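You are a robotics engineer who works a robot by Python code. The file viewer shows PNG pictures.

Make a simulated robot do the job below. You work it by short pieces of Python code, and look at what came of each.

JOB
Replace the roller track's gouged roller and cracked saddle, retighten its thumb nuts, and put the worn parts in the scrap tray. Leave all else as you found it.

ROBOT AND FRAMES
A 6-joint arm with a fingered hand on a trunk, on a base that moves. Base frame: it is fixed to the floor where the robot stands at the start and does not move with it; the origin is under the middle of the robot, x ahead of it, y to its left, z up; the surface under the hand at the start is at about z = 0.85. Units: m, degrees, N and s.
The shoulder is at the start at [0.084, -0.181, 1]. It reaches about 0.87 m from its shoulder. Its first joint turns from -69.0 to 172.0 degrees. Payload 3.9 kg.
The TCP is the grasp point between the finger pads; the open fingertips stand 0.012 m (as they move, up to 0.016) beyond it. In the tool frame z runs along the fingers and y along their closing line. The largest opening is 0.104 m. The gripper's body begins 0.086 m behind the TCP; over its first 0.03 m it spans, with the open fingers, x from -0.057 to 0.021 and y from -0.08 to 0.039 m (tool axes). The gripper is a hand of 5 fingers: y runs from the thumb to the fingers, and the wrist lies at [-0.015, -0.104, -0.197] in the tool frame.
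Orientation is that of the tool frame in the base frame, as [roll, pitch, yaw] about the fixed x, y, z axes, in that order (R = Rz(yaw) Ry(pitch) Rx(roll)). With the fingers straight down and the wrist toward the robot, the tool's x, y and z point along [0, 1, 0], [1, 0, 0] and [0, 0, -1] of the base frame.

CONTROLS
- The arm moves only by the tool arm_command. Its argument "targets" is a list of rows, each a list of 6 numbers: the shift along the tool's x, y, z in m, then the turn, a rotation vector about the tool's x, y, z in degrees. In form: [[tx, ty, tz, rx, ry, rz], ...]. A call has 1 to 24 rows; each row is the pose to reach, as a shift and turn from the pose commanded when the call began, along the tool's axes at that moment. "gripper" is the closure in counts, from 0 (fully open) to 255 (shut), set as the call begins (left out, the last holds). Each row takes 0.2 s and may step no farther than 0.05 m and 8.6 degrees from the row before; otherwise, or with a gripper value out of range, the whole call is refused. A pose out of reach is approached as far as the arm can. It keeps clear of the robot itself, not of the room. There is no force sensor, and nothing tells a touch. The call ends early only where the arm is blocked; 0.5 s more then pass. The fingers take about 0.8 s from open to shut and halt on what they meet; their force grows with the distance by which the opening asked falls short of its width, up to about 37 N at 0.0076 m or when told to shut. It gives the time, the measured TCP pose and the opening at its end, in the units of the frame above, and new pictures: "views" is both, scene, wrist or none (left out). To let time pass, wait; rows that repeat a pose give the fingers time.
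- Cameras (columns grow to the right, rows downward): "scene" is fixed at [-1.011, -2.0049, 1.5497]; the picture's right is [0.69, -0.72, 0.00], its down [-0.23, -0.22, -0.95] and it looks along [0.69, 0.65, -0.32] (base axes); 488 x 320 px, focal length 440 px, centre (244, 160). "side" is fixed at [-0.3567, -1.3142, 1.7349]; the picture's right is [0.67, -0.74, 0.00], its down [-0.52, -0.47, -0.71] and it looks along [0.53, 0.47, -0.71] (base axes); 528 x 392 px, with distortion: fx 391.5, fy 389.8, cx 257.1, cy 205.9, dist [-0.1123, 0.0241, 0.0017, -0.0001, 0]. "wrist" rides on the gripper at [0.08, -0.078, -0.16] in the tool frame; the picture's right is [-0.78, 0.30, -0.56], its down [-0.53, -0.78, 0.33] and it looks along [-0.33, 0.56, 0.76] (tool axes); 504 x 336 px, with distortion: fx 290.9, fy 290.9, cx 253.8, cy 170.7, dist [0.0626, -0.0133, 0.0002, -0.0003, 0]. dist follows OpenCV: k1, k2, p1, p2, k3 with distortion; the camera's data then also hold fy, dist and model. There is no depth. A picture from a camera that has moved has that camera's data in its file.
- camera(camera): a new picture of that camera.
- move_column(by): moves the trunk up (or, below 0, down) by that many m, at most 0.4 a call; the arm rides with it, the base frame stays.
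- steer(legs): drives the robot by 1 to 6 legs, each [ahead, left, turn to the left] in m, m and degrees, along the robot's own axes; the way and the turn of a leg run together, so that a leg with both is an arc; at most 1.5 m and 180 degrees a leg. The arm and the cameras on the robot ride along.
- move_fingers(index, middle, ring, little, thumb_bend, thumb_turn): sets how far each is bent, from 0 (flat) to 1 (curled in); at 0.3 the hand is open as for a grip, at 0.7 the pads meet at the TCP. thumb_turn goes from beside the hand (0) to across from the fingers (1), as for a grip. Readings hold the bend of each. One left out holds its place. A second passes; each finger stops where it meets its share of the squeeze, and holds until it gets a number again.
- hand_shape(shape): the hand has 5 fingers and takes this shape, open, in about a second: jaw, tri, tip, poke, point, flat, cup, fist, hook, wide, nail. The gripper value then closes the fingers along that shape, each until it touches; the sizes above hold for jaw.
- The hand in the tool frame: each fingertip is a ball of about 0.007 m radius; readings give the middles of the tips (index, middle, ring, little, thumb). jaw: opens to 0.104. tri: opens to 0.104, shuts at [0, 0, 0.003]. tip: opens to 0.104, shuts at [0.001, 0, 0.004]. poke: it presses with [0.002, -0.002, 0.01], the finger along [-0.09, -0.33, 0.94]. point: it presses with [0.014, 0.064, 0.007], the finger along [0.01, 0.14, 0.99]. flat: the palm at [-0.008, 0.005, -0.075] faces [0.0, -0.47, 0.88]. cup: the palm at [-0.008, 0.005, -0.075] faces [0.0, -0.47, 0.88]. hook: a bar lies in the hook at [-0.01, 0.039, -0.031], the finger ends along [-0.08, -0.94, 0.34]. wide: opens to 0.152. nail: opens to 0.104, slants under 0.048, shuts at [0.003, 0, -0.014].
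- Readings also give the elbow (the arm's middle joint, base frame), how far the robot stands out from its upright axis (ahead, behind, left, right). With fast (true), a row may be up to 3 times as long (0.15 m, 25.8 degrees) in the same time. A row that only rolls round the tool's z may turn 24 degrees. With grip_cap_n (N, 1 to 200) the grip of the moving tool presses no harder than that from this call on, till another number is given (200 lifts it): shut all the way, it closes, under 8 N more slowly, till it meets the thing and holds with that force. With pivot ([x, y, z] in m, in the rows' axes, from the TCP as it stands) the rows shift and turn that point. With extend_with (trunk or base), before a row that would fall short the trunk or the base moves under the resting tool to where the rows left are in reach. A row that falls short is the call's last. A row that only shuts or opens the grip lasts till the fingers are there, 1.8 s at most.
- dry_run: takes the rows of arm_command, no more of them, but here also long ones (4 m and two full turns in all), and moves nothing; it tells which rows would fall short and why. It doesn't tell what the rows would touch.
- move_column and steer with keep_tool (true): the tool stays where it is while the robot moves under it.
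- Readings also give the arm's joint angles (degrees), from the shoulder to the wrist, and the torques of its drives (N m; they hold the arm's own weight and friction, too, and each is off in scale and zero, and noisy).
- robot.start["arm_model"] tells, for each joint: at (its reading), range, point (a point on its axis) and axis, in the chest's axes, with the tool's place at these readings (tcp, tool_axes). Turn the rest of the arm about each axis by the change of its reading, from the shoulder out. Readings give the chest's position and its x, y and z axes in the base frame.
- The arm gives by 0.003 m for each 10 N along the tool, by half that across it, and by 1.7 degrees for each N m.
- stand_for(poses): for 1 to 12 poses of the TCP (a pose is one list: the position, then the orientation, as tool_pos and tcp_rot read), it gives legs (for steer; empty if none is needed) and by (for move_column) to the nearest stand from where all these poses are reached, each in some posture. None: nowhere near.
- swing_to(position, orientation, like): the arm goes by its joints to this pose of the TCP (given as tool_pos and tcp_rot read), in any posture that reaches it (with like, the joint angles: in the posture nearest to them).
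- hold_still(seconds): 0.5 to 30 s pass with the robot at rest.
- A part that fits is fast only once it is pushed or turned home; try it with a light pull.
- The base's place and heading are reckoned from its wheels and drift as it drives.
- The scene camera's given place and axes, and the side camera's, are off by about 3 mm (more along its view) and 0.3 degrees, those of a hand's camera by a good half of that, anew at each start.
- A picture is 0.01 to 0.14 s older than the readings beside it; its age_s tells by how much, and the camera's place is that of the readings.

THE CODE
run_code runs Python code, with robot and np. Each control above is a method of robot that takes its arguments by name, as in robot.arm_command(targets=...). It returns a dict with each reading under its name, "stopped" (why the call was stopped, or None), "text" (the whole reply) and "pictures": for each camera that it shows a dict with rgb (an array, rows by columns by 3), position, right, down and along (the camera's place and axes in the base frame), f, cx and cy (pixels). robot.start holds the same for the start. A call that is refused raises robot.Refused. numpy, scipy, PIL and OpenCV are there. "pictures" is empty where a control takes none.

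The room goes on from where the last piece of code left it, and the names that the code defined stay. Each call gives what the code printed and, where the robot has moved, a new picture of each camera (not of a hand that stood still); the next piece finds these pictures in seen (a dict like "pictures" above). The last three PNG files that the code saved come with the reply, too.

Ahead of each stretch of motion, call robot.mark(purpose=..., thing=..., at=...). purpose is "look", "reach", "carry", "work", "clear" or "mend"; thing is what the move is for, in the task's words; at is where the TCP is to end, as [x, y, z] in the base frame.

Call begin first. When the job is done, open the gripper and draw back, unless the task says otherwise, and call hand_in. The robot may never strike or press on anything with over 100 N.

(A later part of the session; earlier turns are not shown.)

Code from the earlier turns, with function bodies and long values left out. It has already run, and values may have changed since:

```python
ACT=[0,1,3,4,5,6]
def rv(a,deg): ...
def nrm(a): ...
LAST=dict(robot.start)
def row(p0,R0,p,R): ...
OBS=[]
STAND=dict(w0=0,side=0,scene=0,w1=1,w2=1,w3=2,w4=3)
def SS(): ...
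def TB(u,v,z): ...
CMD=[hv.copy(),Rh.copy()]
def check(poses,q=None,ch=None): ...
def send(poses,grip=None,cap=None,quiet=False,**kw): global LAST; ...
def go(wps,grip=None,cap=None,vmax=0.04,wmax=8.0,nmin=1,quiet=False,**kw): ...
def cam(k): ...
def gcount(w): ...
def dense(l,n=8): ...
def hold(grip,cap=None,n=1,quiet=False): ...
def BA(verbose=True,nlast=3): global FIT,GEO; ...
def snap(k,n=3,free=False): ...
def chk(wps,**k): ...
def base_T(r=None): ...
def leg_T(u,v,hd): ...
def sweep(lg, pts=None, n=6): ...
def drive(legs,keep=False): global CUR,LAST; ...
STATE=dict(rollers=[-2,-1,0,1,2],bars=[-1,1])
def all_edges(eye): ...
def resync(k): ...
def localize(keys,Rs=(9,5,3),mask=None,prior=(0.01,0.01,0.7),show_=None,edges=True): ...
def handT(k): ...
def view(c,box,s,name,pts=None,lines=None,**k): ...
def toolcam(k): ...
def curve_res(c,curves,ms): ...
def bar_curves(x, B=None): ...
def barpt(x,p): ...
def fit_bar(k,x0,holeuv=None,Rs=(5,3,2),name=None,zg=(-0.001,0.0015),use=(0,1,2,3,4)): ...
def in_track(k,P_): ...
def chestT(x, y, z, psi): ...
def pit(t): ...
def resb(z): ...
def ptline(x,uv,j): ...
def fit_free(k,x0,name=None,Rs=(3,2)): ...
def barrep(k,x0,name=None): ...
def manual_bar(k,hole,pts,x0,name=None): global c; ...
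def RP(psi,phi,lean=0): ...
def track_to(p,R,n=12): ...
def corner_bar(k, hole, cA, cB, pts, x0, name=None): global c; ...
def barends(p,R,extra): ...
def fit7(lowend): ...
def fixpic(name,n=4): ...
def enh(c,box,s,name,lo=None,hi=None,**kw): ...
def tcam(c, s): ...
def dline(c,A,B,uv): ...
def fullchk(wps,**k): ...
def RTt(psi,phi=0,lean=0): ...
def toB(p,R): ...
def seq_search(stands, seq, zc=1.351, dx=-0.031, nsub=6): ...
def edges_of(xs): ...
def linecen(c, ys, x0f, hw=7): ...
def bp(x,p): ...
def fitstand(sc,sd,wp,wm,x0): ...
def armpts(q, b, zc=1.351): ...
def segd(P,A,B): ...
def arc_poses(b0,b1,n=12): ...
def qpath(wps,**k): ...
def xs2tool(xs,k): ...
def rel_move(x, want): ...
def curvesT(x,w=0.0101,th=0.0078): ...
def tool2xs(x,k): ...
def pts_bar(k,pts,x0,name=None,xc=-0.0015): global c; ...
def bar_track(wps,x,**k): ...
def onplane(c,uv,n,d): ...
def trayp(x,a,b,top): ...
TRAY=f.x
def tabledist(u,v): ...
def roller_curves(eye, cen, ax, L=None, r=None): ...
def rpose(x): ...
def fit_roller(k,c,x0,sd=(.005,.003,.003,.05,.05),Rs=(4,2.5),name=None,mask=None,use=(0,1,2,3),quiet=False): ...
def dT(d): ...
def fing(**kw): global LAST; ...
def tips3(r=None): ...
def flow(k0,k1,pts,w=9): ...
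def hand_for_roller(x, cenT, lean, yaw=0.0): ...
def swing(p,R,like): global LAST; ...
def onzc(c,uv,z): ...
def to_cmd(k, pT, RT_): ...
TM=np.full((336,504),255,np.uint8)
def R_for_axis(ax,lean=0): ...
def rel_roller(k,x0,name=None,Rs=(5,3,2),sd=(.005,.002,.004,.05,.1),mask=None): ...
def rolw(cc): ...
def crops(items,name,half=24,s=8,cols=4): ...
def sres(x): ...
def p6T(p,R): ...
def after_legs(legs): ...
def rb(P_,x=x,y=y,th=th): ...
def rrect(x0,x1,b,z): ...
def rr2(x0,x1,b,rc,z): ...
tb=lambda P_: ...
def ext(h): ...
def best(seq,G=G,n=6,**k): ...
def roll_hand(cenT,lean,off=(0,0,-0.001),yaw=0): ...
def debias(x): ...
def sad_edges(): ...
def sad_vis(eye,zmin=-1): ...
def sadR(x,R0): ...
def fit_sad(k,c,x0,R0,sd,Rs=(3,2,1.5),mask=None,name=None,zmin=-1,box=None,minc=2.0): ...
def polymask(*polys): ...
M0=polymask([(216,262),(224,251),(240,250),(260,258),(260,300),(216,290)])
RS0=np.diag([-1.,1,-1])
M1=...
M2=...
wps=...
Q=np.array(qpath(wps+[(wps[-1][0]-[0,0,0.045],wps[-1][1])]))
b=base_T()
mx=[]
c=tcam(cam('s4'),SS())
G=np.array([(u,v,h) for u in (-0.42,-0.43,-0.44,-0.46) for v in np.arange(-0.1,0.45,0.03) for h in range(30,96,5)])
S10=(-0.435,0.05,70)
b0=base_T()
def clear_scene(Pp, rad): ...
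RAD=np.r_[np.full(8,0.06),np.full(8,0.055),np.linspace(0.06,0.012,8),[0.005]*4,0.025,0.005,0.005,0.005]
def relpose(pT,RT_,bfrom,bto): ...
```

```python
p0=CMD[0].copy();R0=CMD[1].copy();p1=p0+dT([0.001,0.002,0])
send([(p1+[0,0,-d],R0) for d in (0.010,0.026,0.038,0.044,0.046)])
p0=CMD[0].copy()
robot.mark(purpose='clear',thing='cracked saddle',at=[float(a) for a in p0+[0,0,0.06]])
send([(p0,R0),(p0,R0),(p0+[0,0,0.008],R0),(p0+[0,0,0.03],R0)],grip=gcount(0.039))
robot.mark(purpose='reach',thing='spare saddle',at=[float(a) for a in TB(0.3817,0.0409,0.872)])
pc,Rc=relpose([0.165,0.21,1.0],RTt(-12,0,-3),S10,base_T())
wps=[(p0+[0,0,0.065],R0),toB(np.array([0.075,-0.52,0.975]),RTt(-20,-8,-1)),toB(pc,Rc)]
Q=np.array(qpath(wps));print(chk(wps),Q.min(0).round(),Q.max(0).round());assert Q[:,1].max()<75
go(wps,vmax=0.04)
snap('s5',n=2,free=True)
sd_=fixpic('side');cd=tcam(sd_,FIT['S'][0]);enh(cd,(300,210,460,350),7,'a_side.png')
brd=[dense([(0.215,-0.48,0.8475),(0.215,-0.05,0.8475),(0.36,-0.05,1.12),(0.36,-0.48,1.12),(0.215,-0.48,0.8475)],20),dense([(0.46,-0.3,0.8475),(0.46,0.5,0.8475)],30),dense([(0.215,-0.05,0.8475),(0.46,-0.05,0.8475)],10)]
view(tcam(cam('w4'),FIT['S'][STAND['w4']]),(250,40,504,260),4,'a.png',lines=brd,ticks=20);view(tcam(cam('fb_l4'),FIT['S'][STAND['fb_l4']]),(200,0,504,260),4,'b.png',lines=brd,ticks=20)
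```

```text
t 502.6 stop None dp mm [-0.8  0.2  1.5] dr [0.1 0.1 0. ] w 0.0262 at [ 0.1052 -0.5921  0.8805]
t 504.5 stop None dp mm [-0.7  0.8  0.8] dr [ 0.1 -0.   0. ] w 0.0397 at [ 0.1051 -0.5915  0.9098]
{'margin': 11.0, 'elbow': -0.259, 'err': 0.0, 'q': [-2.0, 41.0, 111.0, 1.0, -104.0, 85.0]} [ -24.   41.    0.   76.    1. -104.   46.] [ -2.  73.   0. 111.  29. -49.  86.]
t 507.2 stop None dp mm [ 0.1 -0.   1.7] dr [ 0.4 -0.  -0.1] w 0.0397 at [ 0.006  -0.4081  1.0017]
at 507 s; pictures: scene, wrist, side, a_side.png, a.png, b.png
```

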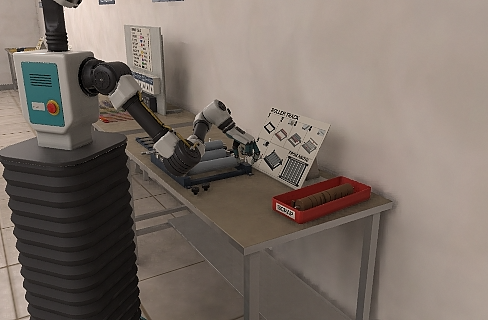

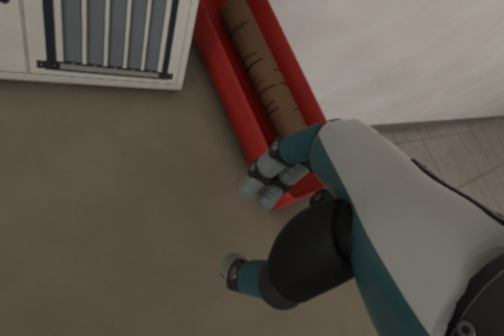

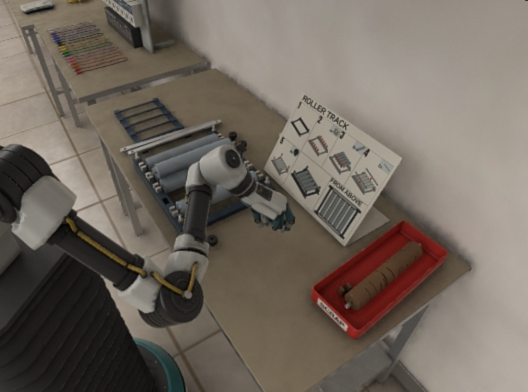

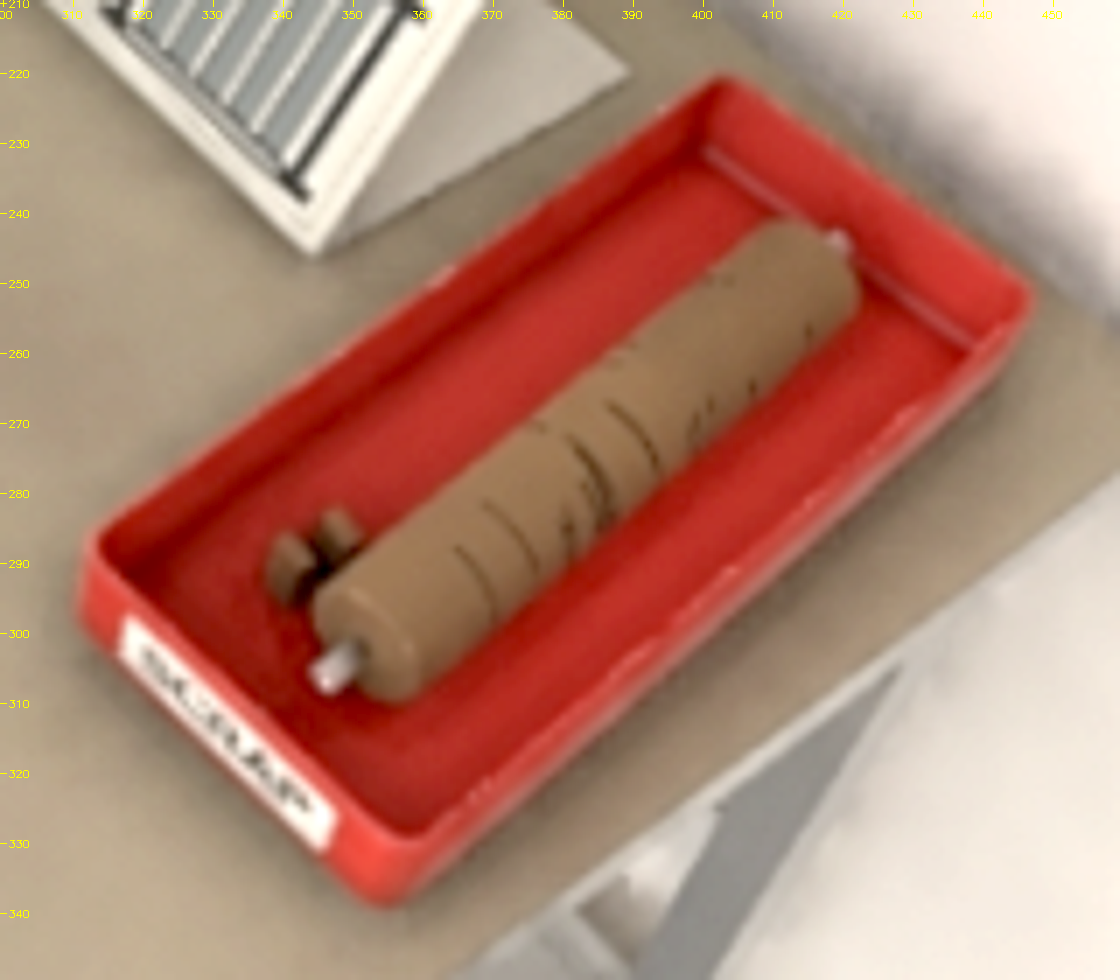

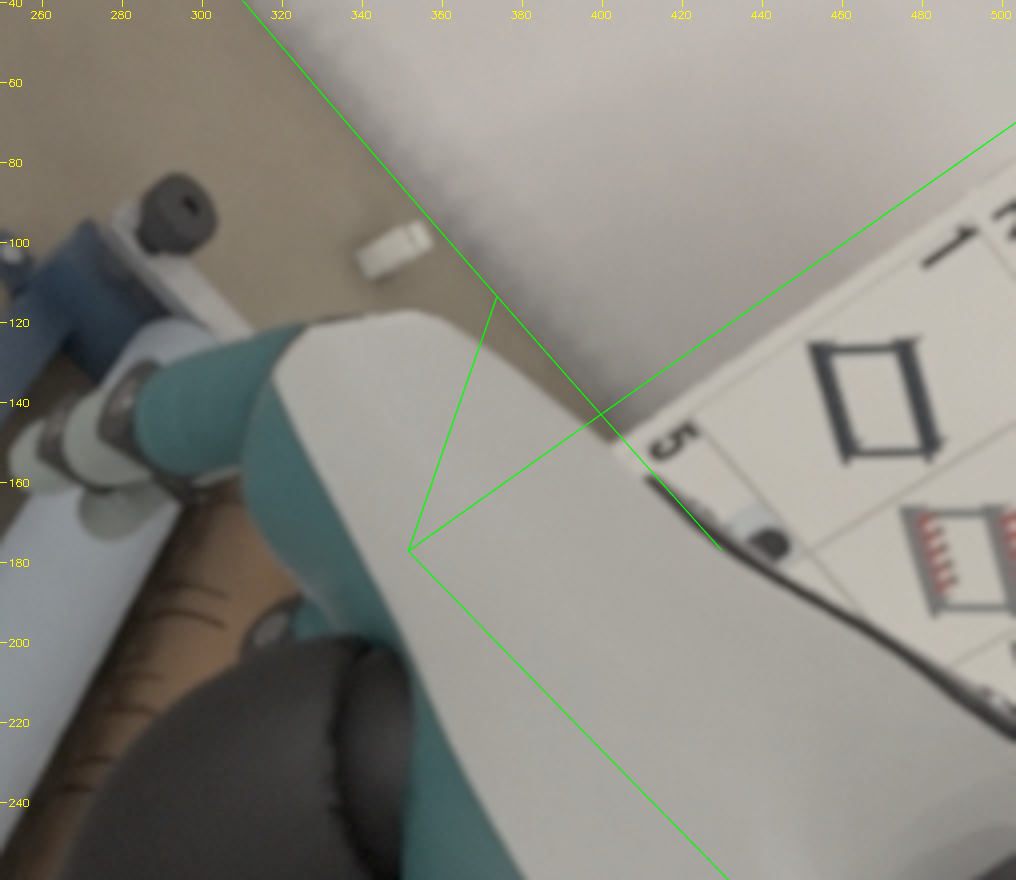

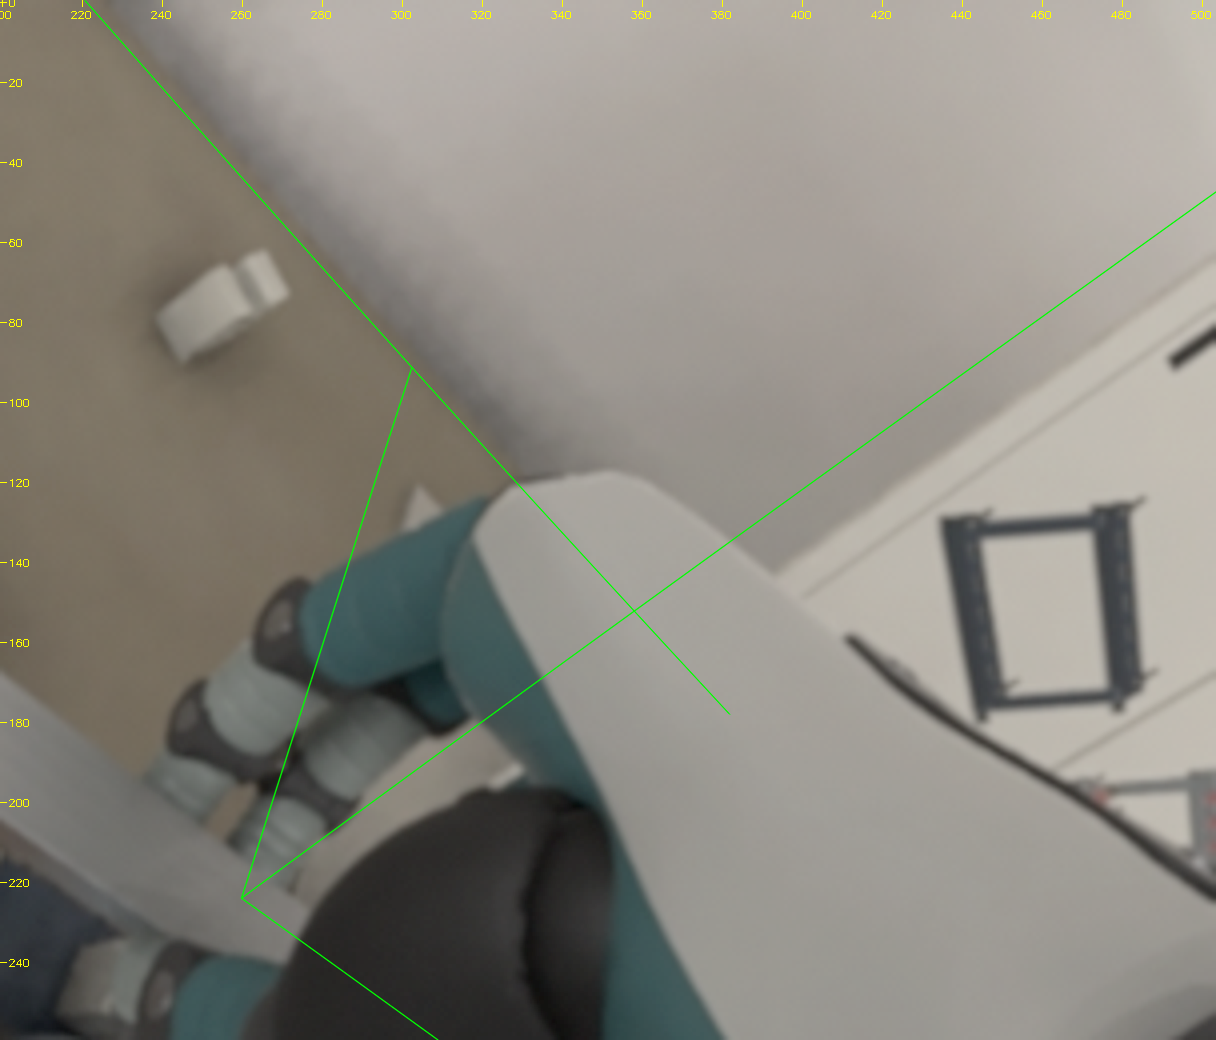

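```python
lg=leg_T(-0.438,0.05,70);sweep(lg,n=5)
drive([lg])
snap('s6',n=3);resync('s6')
c=tcam(cam('s6'),SS())
print(base_T(),handT('s6')[0],LAST['joint angles'])
view(c,(0,0,504,336),3,'b.png',lines=[dense([e[1],e[2]],30) for e in all_edges(c['position'])]+brd,pts=[[0.3817,0.0409,0.8756],[0.2209,0.0843,0.874],[0.2206,0.1544,0.874],[0.1523,0.178,0.9255]],ticks=20)
```

```text
[-0.59  -0.233] [[0.006, -0.408, 1.0]]
[-0.538 -0.171] [[0.076, -0.263, 1.0]]
[-0.495 -0.102] [[0.126, -0.11, 1.0]]
[-0.461 -0.028] [[0.155, 0.049, 1.0]]
[-0.438  0.05 ] [[0.162, 0.21, 1.0]]
t 510.0 stop None base [-0.441  0.053 69.237] tcp [0.1615 0.2039 1.0013] dp [-0.1 -0.9  1.3] dr [0.23 0.21 0.2 ] w 0.0397
resync [ 0.8 -0.7  1.5] 0.12
(np.float64(-0.4407397795945389), np.float64(0.052814249684579456), np.float64(69.23667772138259)) [0.1624 0.2043 1.001 ] [-1.9, 42.0, 0.0, 111.4, 2.2, -104.8, 85.8]
at 510 s; pictures: scene, wrist, side, b.png
```

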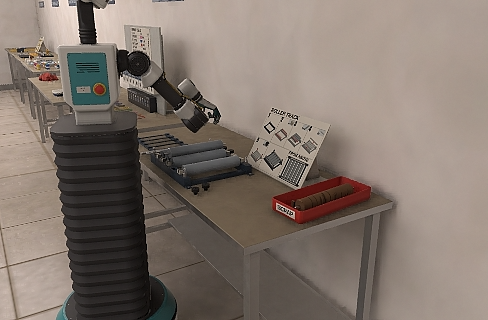

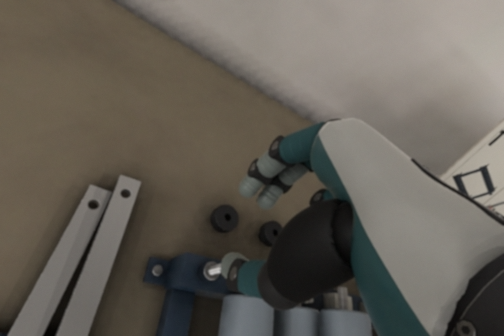

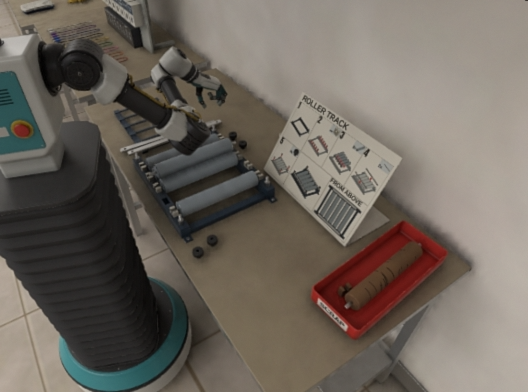

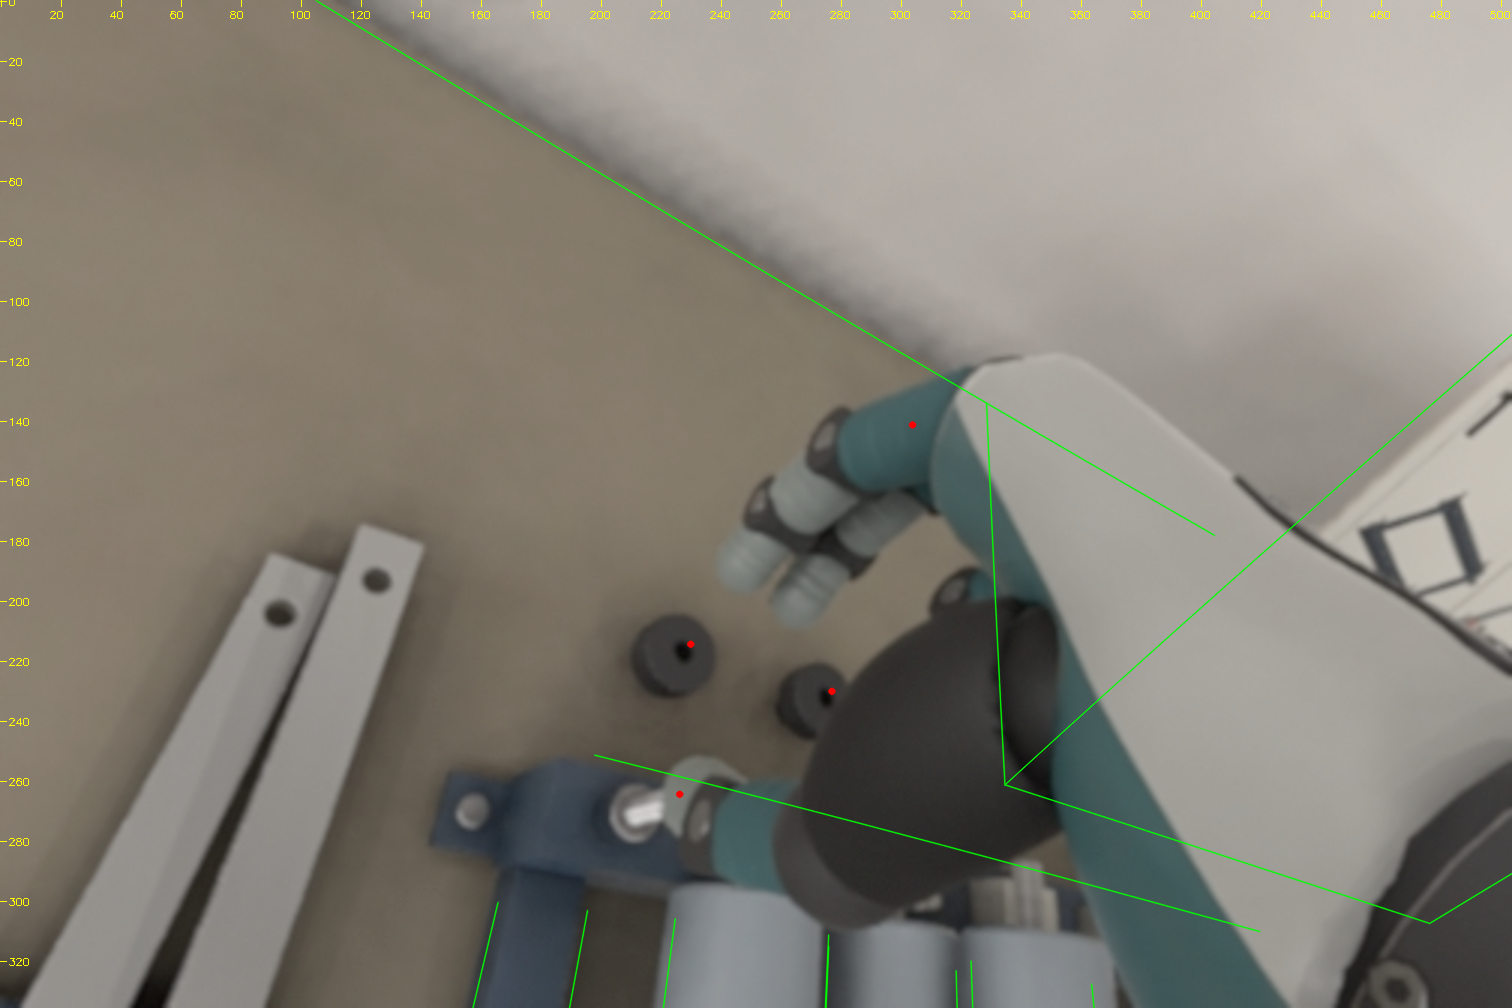

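```python
OBS.append(('s6','fFL',np.array([157.3,270.0]),0.4));OBS.append(('s6',[0.2206,0.1544,0.874],np.array([227.5,216.5]),0.8))
localize('s6',Rs=(6,4,3),mask=TM,prior=(0.01,0.01,0.7))
print(base_T())
LS=-3;Rs_=RTt(-24.4,0,LS)
wps=[toB(np.array([0.27,0.135,0.975]),RTt(-20,0,LS)),toB(np.array([0.355,0.058,0.94]),Rs_),toB(np.array([0.3795,0.042,0.912]),Rs_)]
end=toB(np.array([0.3817,0.0409,0.872]),Rs_)
Q=np.array(qpath(wps+[end]));print(chk(wps+[end]),Q.min(0).round(),Q.max(0).round())
cl=np.min([clear_scene(np.concatenate(armpts(q,base_T())),RAD) for q in Q],0);print(cl)
r=robot.dry_run(targets=[row(CMD[0],CMD[1],p,R) for p,R in wps+[end]]);print(r['text'][:600])
```

```text
stand 9 shift [-2.74  3.13 -0.19] sd [1.4  1.65 0.42] n [13] med 0.19 pn [[0.0, -0.0, 0.1]]
(np.float64(-0.43740208938353187), np.float64(0.04913287480652862), np.float64(69.42522061877158))
{'margin': 13.2, 'elbow': -0.275, 'err': 0.0, 'q': [9.0, 49.0, 46.0, 10.0, -56.0, 80.0]} [ -12.   45.    0.   46.    5. -102.   80.] [  9.  63.   0. 109.  23. -56.  98.]
[0.011  0.0502 0.0797 0.004 ]
every row is in reach
fingertips at the last pose, as now bent (base frame): [[0.663, -0.587, 0.87], [0.651, -0.601, 0.871], [0.613, -0.589, 0.928], [0.604, -0.597, 0.935], [0.616, -0.559, 0.869]]
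at 510 s; pictures: scene, wrist, side
```

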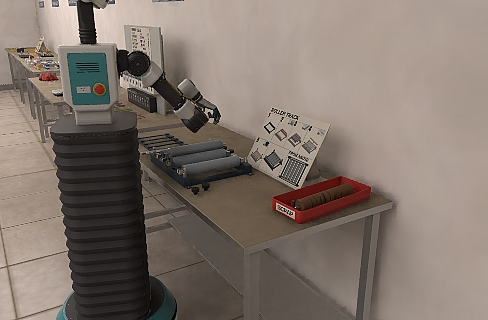

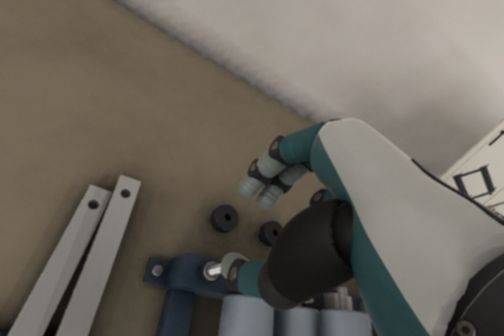

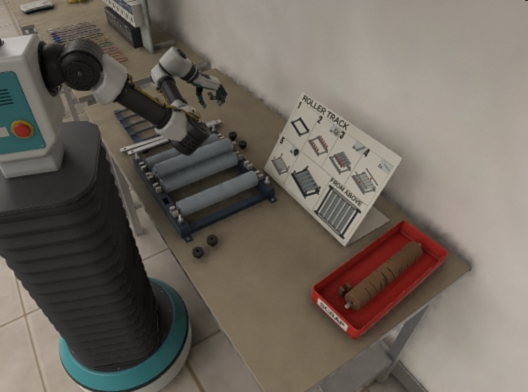

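```python
wps=[toB(np.array([0.275,0.145,0.975]),RTt(-20,0,LS)),toB(np.array([0.36,0.066,0.938]),Rs_),toB(np.array([0.3795,0.042,0.910]),Rs_)]
go(wps,vmax=0.035)
snap('s7',n=4,free=True);c=tcam(cam('s7'),SS())
RSP=rv([0,0,1],-24.4-90)
xs7=fit_sad('s7',c,[0.3817,0.0409,0.8761,0,0,0],RSP,[.005,.005,.0005,.2,.2,3],Rs=(7,5,3,2),mask=M0,name='a.png');print(handT('s7')[0])
```

```text
t 513.1 stop None dp mm [ 1.   1.3 -0.8] dr [0.  0.4 0.2] w 0.0397 at [0.3801 0.0435 0.9092]
saddle [379.1  40.6 876.1] [ 0.  -0.1 -1.5] sd [0.1 0.3 0.5] [0.2 0.2 0.4] n 151 med 0.2
[0.3799 0.0426 0.9095]
at 513 s; pictures: scene, wrist, side, a.png
```

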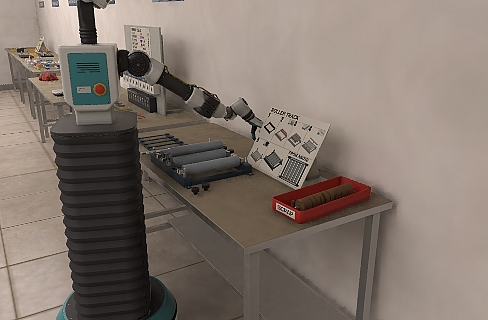

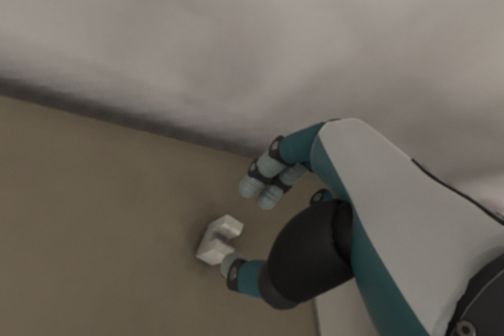

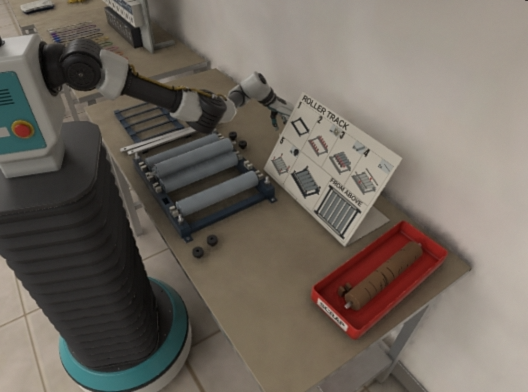

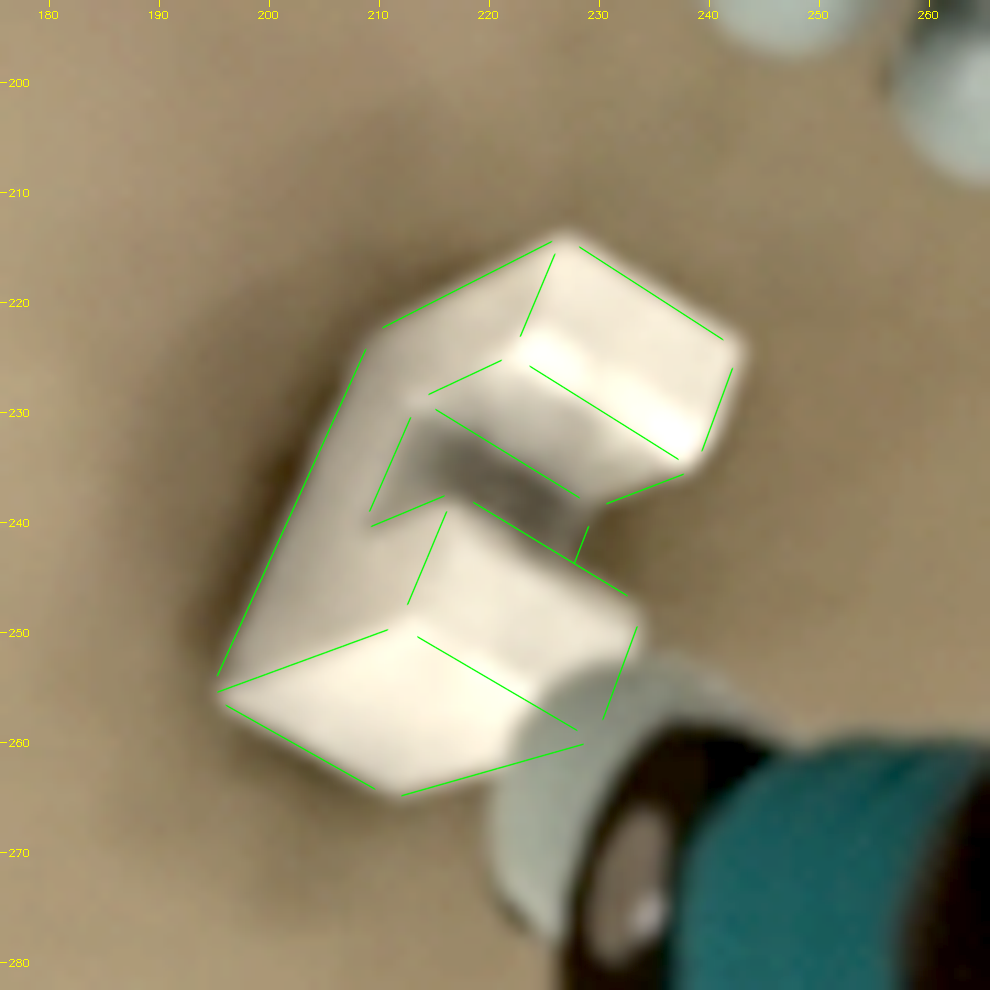

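```python
Rq=RTt(-25.9,0,-1)
p,R=to_cmd('s7',xs7[:3]-Rq@np.array([0,-0.0006,-0.003]),Rq)
ps=[(p+[0,0,d],R) for d in (0.028,0.016,0.006,0.002,0)];print(check(ps))
send(ps)
snap('s8',n=4,free=True)
xt=fit_sad('s8',toolcam('s8'),[0,-0.0006,-0.003,0,0,0],RS0,[.003,.003,.001,1,.5,2],Rs=(4,3,2),mask=M1,name='a.png')
```

```text
{'margin': 25.9, 'elbow': -0.295, 'err': 0.0, 'q': [8.0, 50.0, 48.0, 13.0, -58.0, 81.0]}
t 514.4 stop None dp mm [ 0.3  1.5 -1.4] dr [-0.1  0.5 -0.1] w 0.0397 at [0.3791 0.0413 0.8722]
saddle [ 0.3 -0.5 -2.5] [ 0.2  0.3 -1.5] sd [0.3 0.3 0.7] [0.4 0.4 0.4] n 140 med 0.23
at 514 s; pictures: scene, wrist, side, a.png
```

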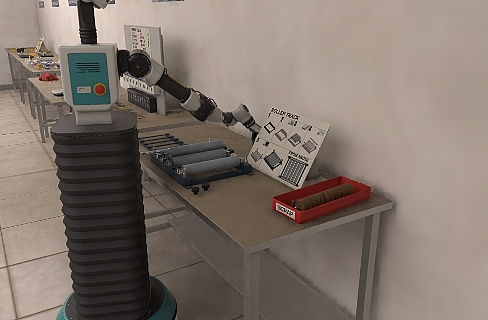

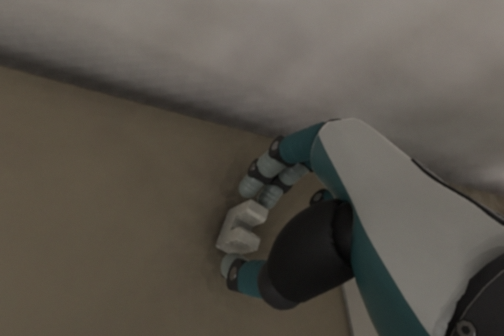

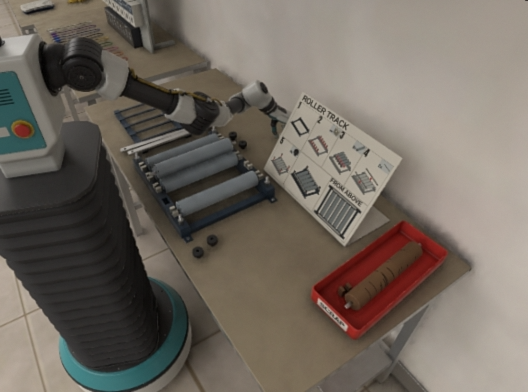

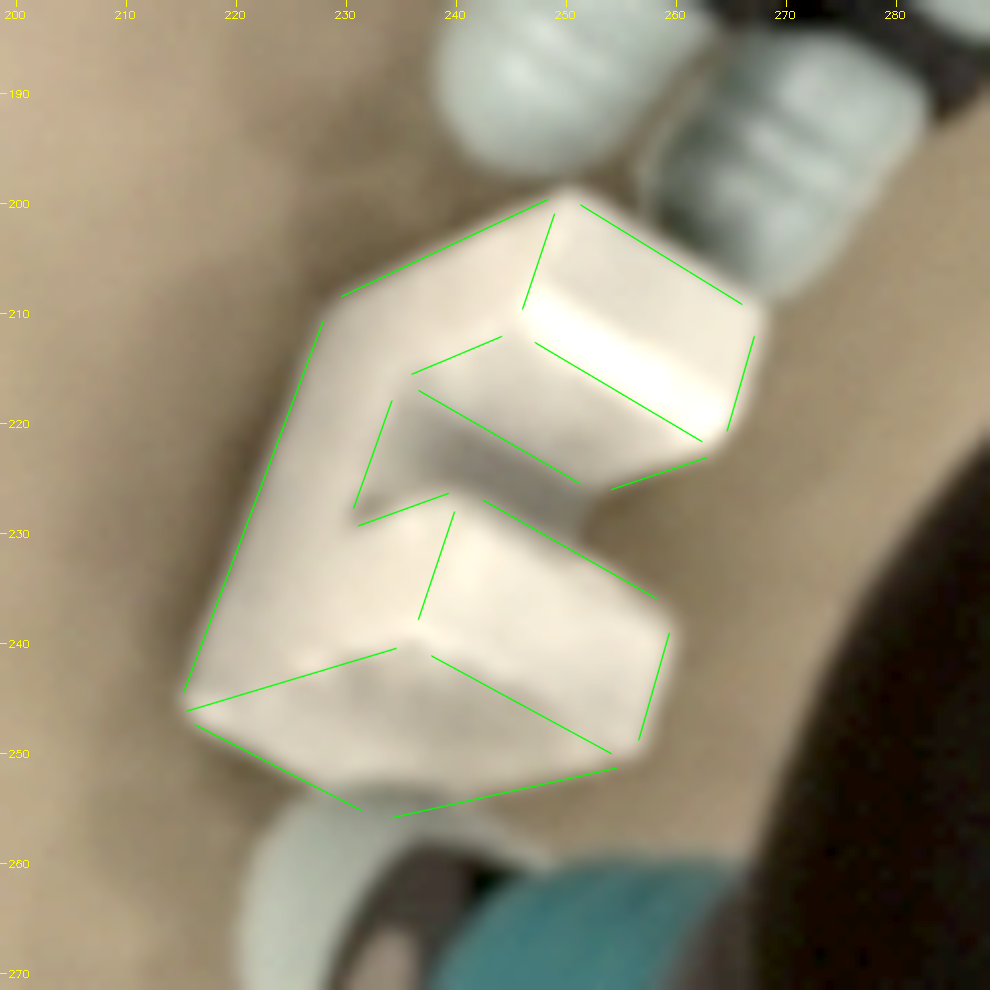

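```python
hold(255,cap=11,n=2)
snap('s9',n=2,free=True)
xt=fit_sad('s9',toolcam('s9'),xt,RS0,[.003,.003,.002,3,3,3],Rs=(4,3,2),mask=M2,name='a.png');print(LAST['fingertips'])
G=np.array([(u,v,h) for u in (-0.58,-0.62,-0.66) for v in np.arange(-0.3,0.12,0.04) for h in range(20,72,5)])
seq=[([-0.152,-0.064,0.96],RTt(90)),([-0.152,-0.064,0.90],RTt(90)),([-0.1,-0.1,0.96],RTt(90,0,-10)),([0,-0.128,0.894],RTt(90,0,-20)),([0,-0.064,0.894],RTt(90,0,-20)),([0,0.032,0.98],RTt(90)),([0,0.032,0.93],RTt(90))]
w=best(seq,G,n=8)
```

```text
t 516.1 stop None dp mm [ 0.3  1.5 -1.4] dr [-0.1  0.5 -0.1] w 0.0269 at [0.3791 0.0413 0.8722]
saddle [-0.5 -0.6 -1.8] [ 0.8  1.3 -1.6] sd [0.5 0.5 1. ] [0.5 0.5 0.4] n 121 med 0.18
[[0.0096, 0.0193, 0.0044], [-0.0096, 0.0191, 0.0044], [-0.0245, -0.0069, -0.0635], [-0.0361, -0.0071, -0.0688], [-0.0001, -0.021, 0.003]]
[-0.62 -0.3  60.  ] 29.9 [[3, 30, 114, 43, -78, -16], [2, 25, 106, 40, -72, -23], [-9, 51, 111, 64, -49, -18], [2, 50, 77, 100, -46, -63], [13, 40, 72, 85, -51, -59], [40, 24, 64, 43, -78, -40], [40, 23, 56, 43, -71, -45]] elz 1.05
[-0.62 -0.26 55.  ] 28.1 [[3, 28, 116, 45, -80, -20], [1, 24, 108, 42, -74, -27], [-8, 50, 112, 67, -52, -24], [5, 48, 76, 98, -51, -66], [15, 39, 72, 85, -55, -62], [40, 22, 67, 43, -80, -42], [39, 20, 59, 43, -74, -47]] elz 1.05
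[-0.66 -0.18 50.  ] 28.0 [[-1, 42, 114, 59, -72, -24], [-1, 35, 106, 55, -70, -32], [-8, 60, 105, 85, -49, -38], [16, 48, 58, 102, -64, -80], [23, 40, 57, 91, -64, -76], [42, 25, 62, 48, -82, -50], [42, 24, 53, 48, -76, -56]] elz 1.08
[-0.66 -0.14 45.  ] 27.2 [[0, 41, 113, 61, -75, -29], [0, 34, 106, 57, -72, -37], [-4, 56, 103, 87, -55, -43], [23, 44, 52, 98, -71, -84], [28, 38, 52, 89, -69, -80], [42, 23, 62, 48, -84, -53], [43, 22, 53, 48, -78, -59]] elz 1.08
[-0.62 -0.22 50.  ] 26.8 [[2, 28, 117, 47, -82, -24], [0, 23, 109, 44, -76, -31], [-6, 49, 111, 71, -55, -29], [8, 46, 74, 97, -57, -69], [17, 37, 71, 85, -59, -65], [39, 20, 69, 43, -83, -44], [38, 18, 62, 43, -76, -49]] elz 1.05
[-0.58 -0.3  55.  ] 26.6 [[7, 13, 116, 32, -88, -24], [4, 11, 108, 31, -79, -29], [-3, 36, 115, 54, -63, -21], [2, 43, 86, 87, -48, -56], [13, 33, 80, 75, -53, -54], [39, 15, 71, 36, -81, -38], [38, 14, 63, 36, -74, -42]] elz 1.03
[-0.66 -0.22 55.  ] 26.5 [[-2, 43, 113, 57, -70, -19], [-2, 35, 105, 53, -67, -28], [-12, 62, 106, 83, -43, -32], [11, 50, 62, 105, -58, -77], [20, 42, 59, 93, -59, -73], [42, 28, 61, 49, -80, -47], [42, 26, 51, 48, -73, -54]] elz 1.08
[-0.62 -0.18 45.  ] 26.1 [[2, 28, 118, 50, -84, -28], [0, 23, 110, 46, -79, -36], [-4, 48, 111, 74, -59, -35], [12, 43, 71, 96, -63, -73], [19, 35, 69, 84, -64, -69], [39, 18, 71, 43, -86, -47], [38, 16, 63, 42, -79, -52]] elz 1.05
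at 516 s; pictures: scene, wrist, side, a.png
```

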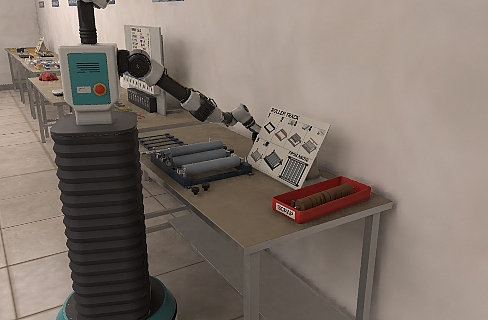

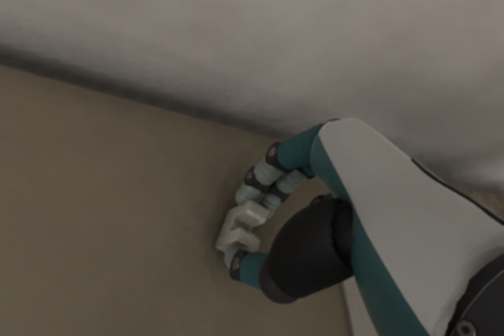

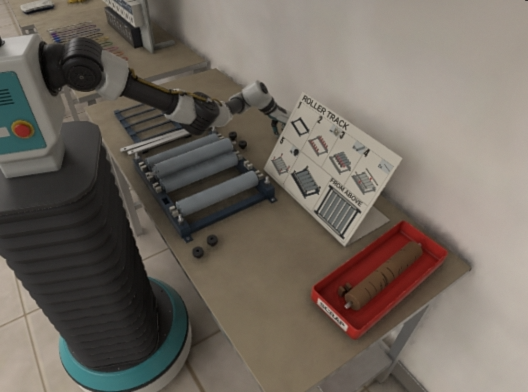

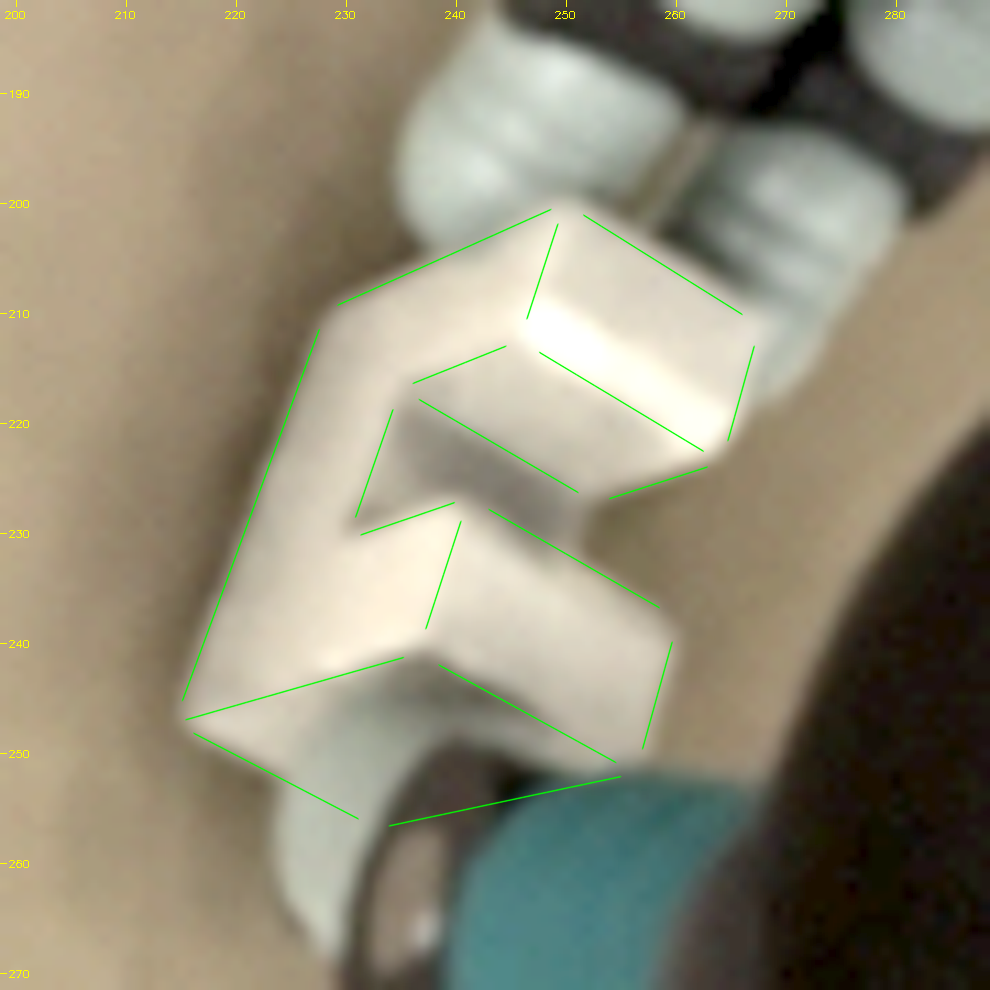

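```python
S11=(-0.64,-0.17,46);b0=base_T()
pc,Rc=relpose([-0.125,-0.105,1.005],RTt(84),S11,b0);print(pc)
p0=CMD[0].copy();R0=CMD[1].copy()
wps=[(p0+[0,0,0.035],R0),toB(np.array([0.352,0.075,0.95]),RTt(-22)),toB(np.array([0.27,0.17,0.995]),RTt(5)),toB(np.array([0.15,0.26,1.005]),RTt(55)),toB(pc,Rc)]
Q=np.array(qpath(wps));print(chk(wps),Q.min(0).round(),Q.max(0).round(),len(Q))
cl=np.min([clear_scene(np.concatenate(armpts(q,b0)),RAD) for q in Q[3:]],0);print(cl)
cl=np.min([clear_scene(np.concatenate(armpts(Q[-1],b)),RAD) for b in arc_poses(b0,S11,16)],0);print(cl,np.round(arc_poses(b0,S11,5),3))
```

```text
[0.0094 0.3135 1.005 ]
{'margin': 19.0, 'elbow': -0.305, 'err': 0.0413, 'q': [-47.0, 112.0, 118.0, 41.0, -4.0, 41.0]} [-47.  53.   0.  54.  17. -71.  39.] [  4. 112.   0. 119.  46.  -4.  98.] 20
[0.0811 0.0607 0.1072 0.0591]
[0.3001 0.064  0.0325 0.3419] [[-0.437  0.049 69.425]
 [-0.479 -0.013 63.569]
 [-0.527 -0.071 57.713]
 [-0.581 -0.123 51.856]
 [-0.64  -0.17  46.   ]]
at 516 s; pictures: none, as the robot has not moved
```

```python
for S11,pe,pse,mids in [((-0.64,-0.17,46),[-0.09,-0.05,1.0],75,[([0.27,0.19,0.985],-15),([0.17,0.32,1.0],25)]),((-0.64,-0.17,46),[-0.10,-0.08,1.0],60,[([0.27,0.19,0.985],-15),([0.16,0.30,1.0],15)]),((-0.62,-0.2,42),[-0.08,-0.1,1.0],70,[([0.27,0.19,0.985],-15),([0.17,0.32,1.0],25)]),((-0.62,-0.2,42),[-0.04,-0.16,1.0],45,[([0.28,0.17,0.985],-15),([0.19,0.27,1.0],15)])]:
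    pc,Rc=relpose(pe,RTt(pse),S11,b0)
    wps=[(p0+[0,0,0.035],R0),toB(np.array([0.355,0.075,0.945]),RTt(-24))]+[toB(np.array(m),RTt(a)) for m,a in mids]+[toB(pc,Rc)]
    Q=np.array(qpath(wps));print(np.round(pc,3),chk(wps),Q.min(0).round(),Q.max(0).round(),len(Q))
    cl=np.min([clear_scene(np.concatenate(armpts(Q[-1],b)),RAD) for b in arc_poses(b0,S11,16)],0);print('   ',cl)
    w,Qs,Es=seq_search([S11],[(pe,RTt(pse)),([-0.152,-0.064,0.95],RTt(90))]+seq[1:],nsub=8);print('   ',w,np.round(Qs[0][:3]).tolist())
```

```text
[0.02  0.378 1.   ] {'margin': 25.1, 'elbow': -0.216, 'err': 0.0, 'q': [11.0, 32.0, 111.0, 46.0, -83.0, -15.0]} [ -4.  32.   0.  54.   8. -90. -15.] [ 12.  60.   0. 111.  46. -62.  88.] 22
    [0.2796 0.0589 0.0275 0.355 ]
    [29.4377] [[11.0, 33.0, 110.0, 48.0, -82.0, -15.0], [1.0, 33.0, 115.0, 54.0, -79.0, -28.0], [0.0, 28.0, 108.0, 51.0, -75.0, -35.0]]
[0.022 0.346 1.   ] {'margin': 23.9, 'elbow': -0.219, 'err': 0.0, 'q': [3.0, 36.0, 119.0, 38.0, -79.0, 4.0]} [ -4.  33.   0.  54.   3. -91.   4.] [  9.  60.   0. 119.  38. -62.  88.] 20
    [0.2614 0.059  0.0275 0.3737]
    [25.4499] [[2.0, 37.0, 119.0, 39.0, -77.0, 4.0], [1.0, 33.0, 115.0, 54.0, -79.0, -28.0], [0.0, 28.0, 108.0, 51.0, -75.0, -35.0]]
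[-0.004  0.387  1.   ] {'margin': 25.0, 'elbow': -0.187, 'err': 0.0, 'q': [12.0, 26.0, 113.0, 40.0, -86.0, -14.0]} [ -4.  26.   0.  54.   8. -90. -14.] [ 12.  60.   0. 113.  40. -62.  88.] 22
    [0.2544 0.0588 0.0274 0.3805]
    [24.7311] [[11.0, 28.0, 113.0, 42.0, -85.0, -14.0], [9.0, 16.0, 112.0, 42.0, -90.0, -35.0], [7.0, 14.0, 105.0, 40.0, -84.0, -41.0]]
[0.059 0.352 1.   ] {'margin': 28.1, 'elbow': -0.231, 'err': 0.0, 'q': [5.0, 35.0, 114.0, 32.0, -78.0, 11.0]} [ -5.  35.   0.  54.  11. -87.  11.] [  5.  60.   0. 114.  32. -62.  89.] 18
    [0.1811 0.0592 0.0286 0.3214]
    [24.731] [[5.0, 36.0, 114.0, 33.0, -77.0, 11.0], [9.0, 16.0, 112.0, 42.0, -90.0, -35.0], [7.0, 14.0, 105.0, 40.0, -84.0, -41.0]]
at 516 s; pictures: none, as the robot has not moved
```

```python
S11=(-0.64,-0.17,46);pc,Rc=relpose([-0.10,-0.055,1.007],RTt(76),S11,b0)
wps=[(p0+[0,0,0.035],R0),toB(np.array([0.355,0.075,0.945]),RTt(-24)),toB(np.array([0.27,0.19,0.985]),RTt(-15)),toB(np.array([0.17,0.32,1.003]),RTt(25)),toB(pc,Rc)]
Q=np.array(qpath(wps));assert Q[:,1].max()<70
robot.mark(purpose='carry',thing='spare saddle',at=[float(a) for a in TB(-0.1523,-0.064,0.901)])
go(wps,vmax=0.04)
snap('s10',n=3,free=True)
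xt=fit_sad('s10',toolcam('s10'),xt,RS0,[.003,.003,.002,3,3,3],Rs=(4,3,2),mask=M2,name='a.png');print(LAST['fingertips'])
view(cam('s10'),(0,0,504,336),3,'b.png',ticks=20)
```

```text
t 521.0 stop None dp mm [-0.5  1.1  1.2] dr [ 0.1  0.2 -0. ] w 0.0254 at [0.0116 0.3703 1.0082]
saddle [-0.8 -0.8 -1.8] [ 0.4  1.2 -3.5] sd [0.5 0.5 1. ] [0.6 0.5 0.5] n 122 med 0.22
[[0.0092, 0.0194, 0.0037], [-0.0096, 0.0191, 0.0044], [-0.025, -0.0035, -0.0656], [-0.0368, -0.005, -0.0719], [-0.0003, -0.0223, 0.0027]]
at 521 s; pictures: scene, wrist, side, a.png, b.png
```

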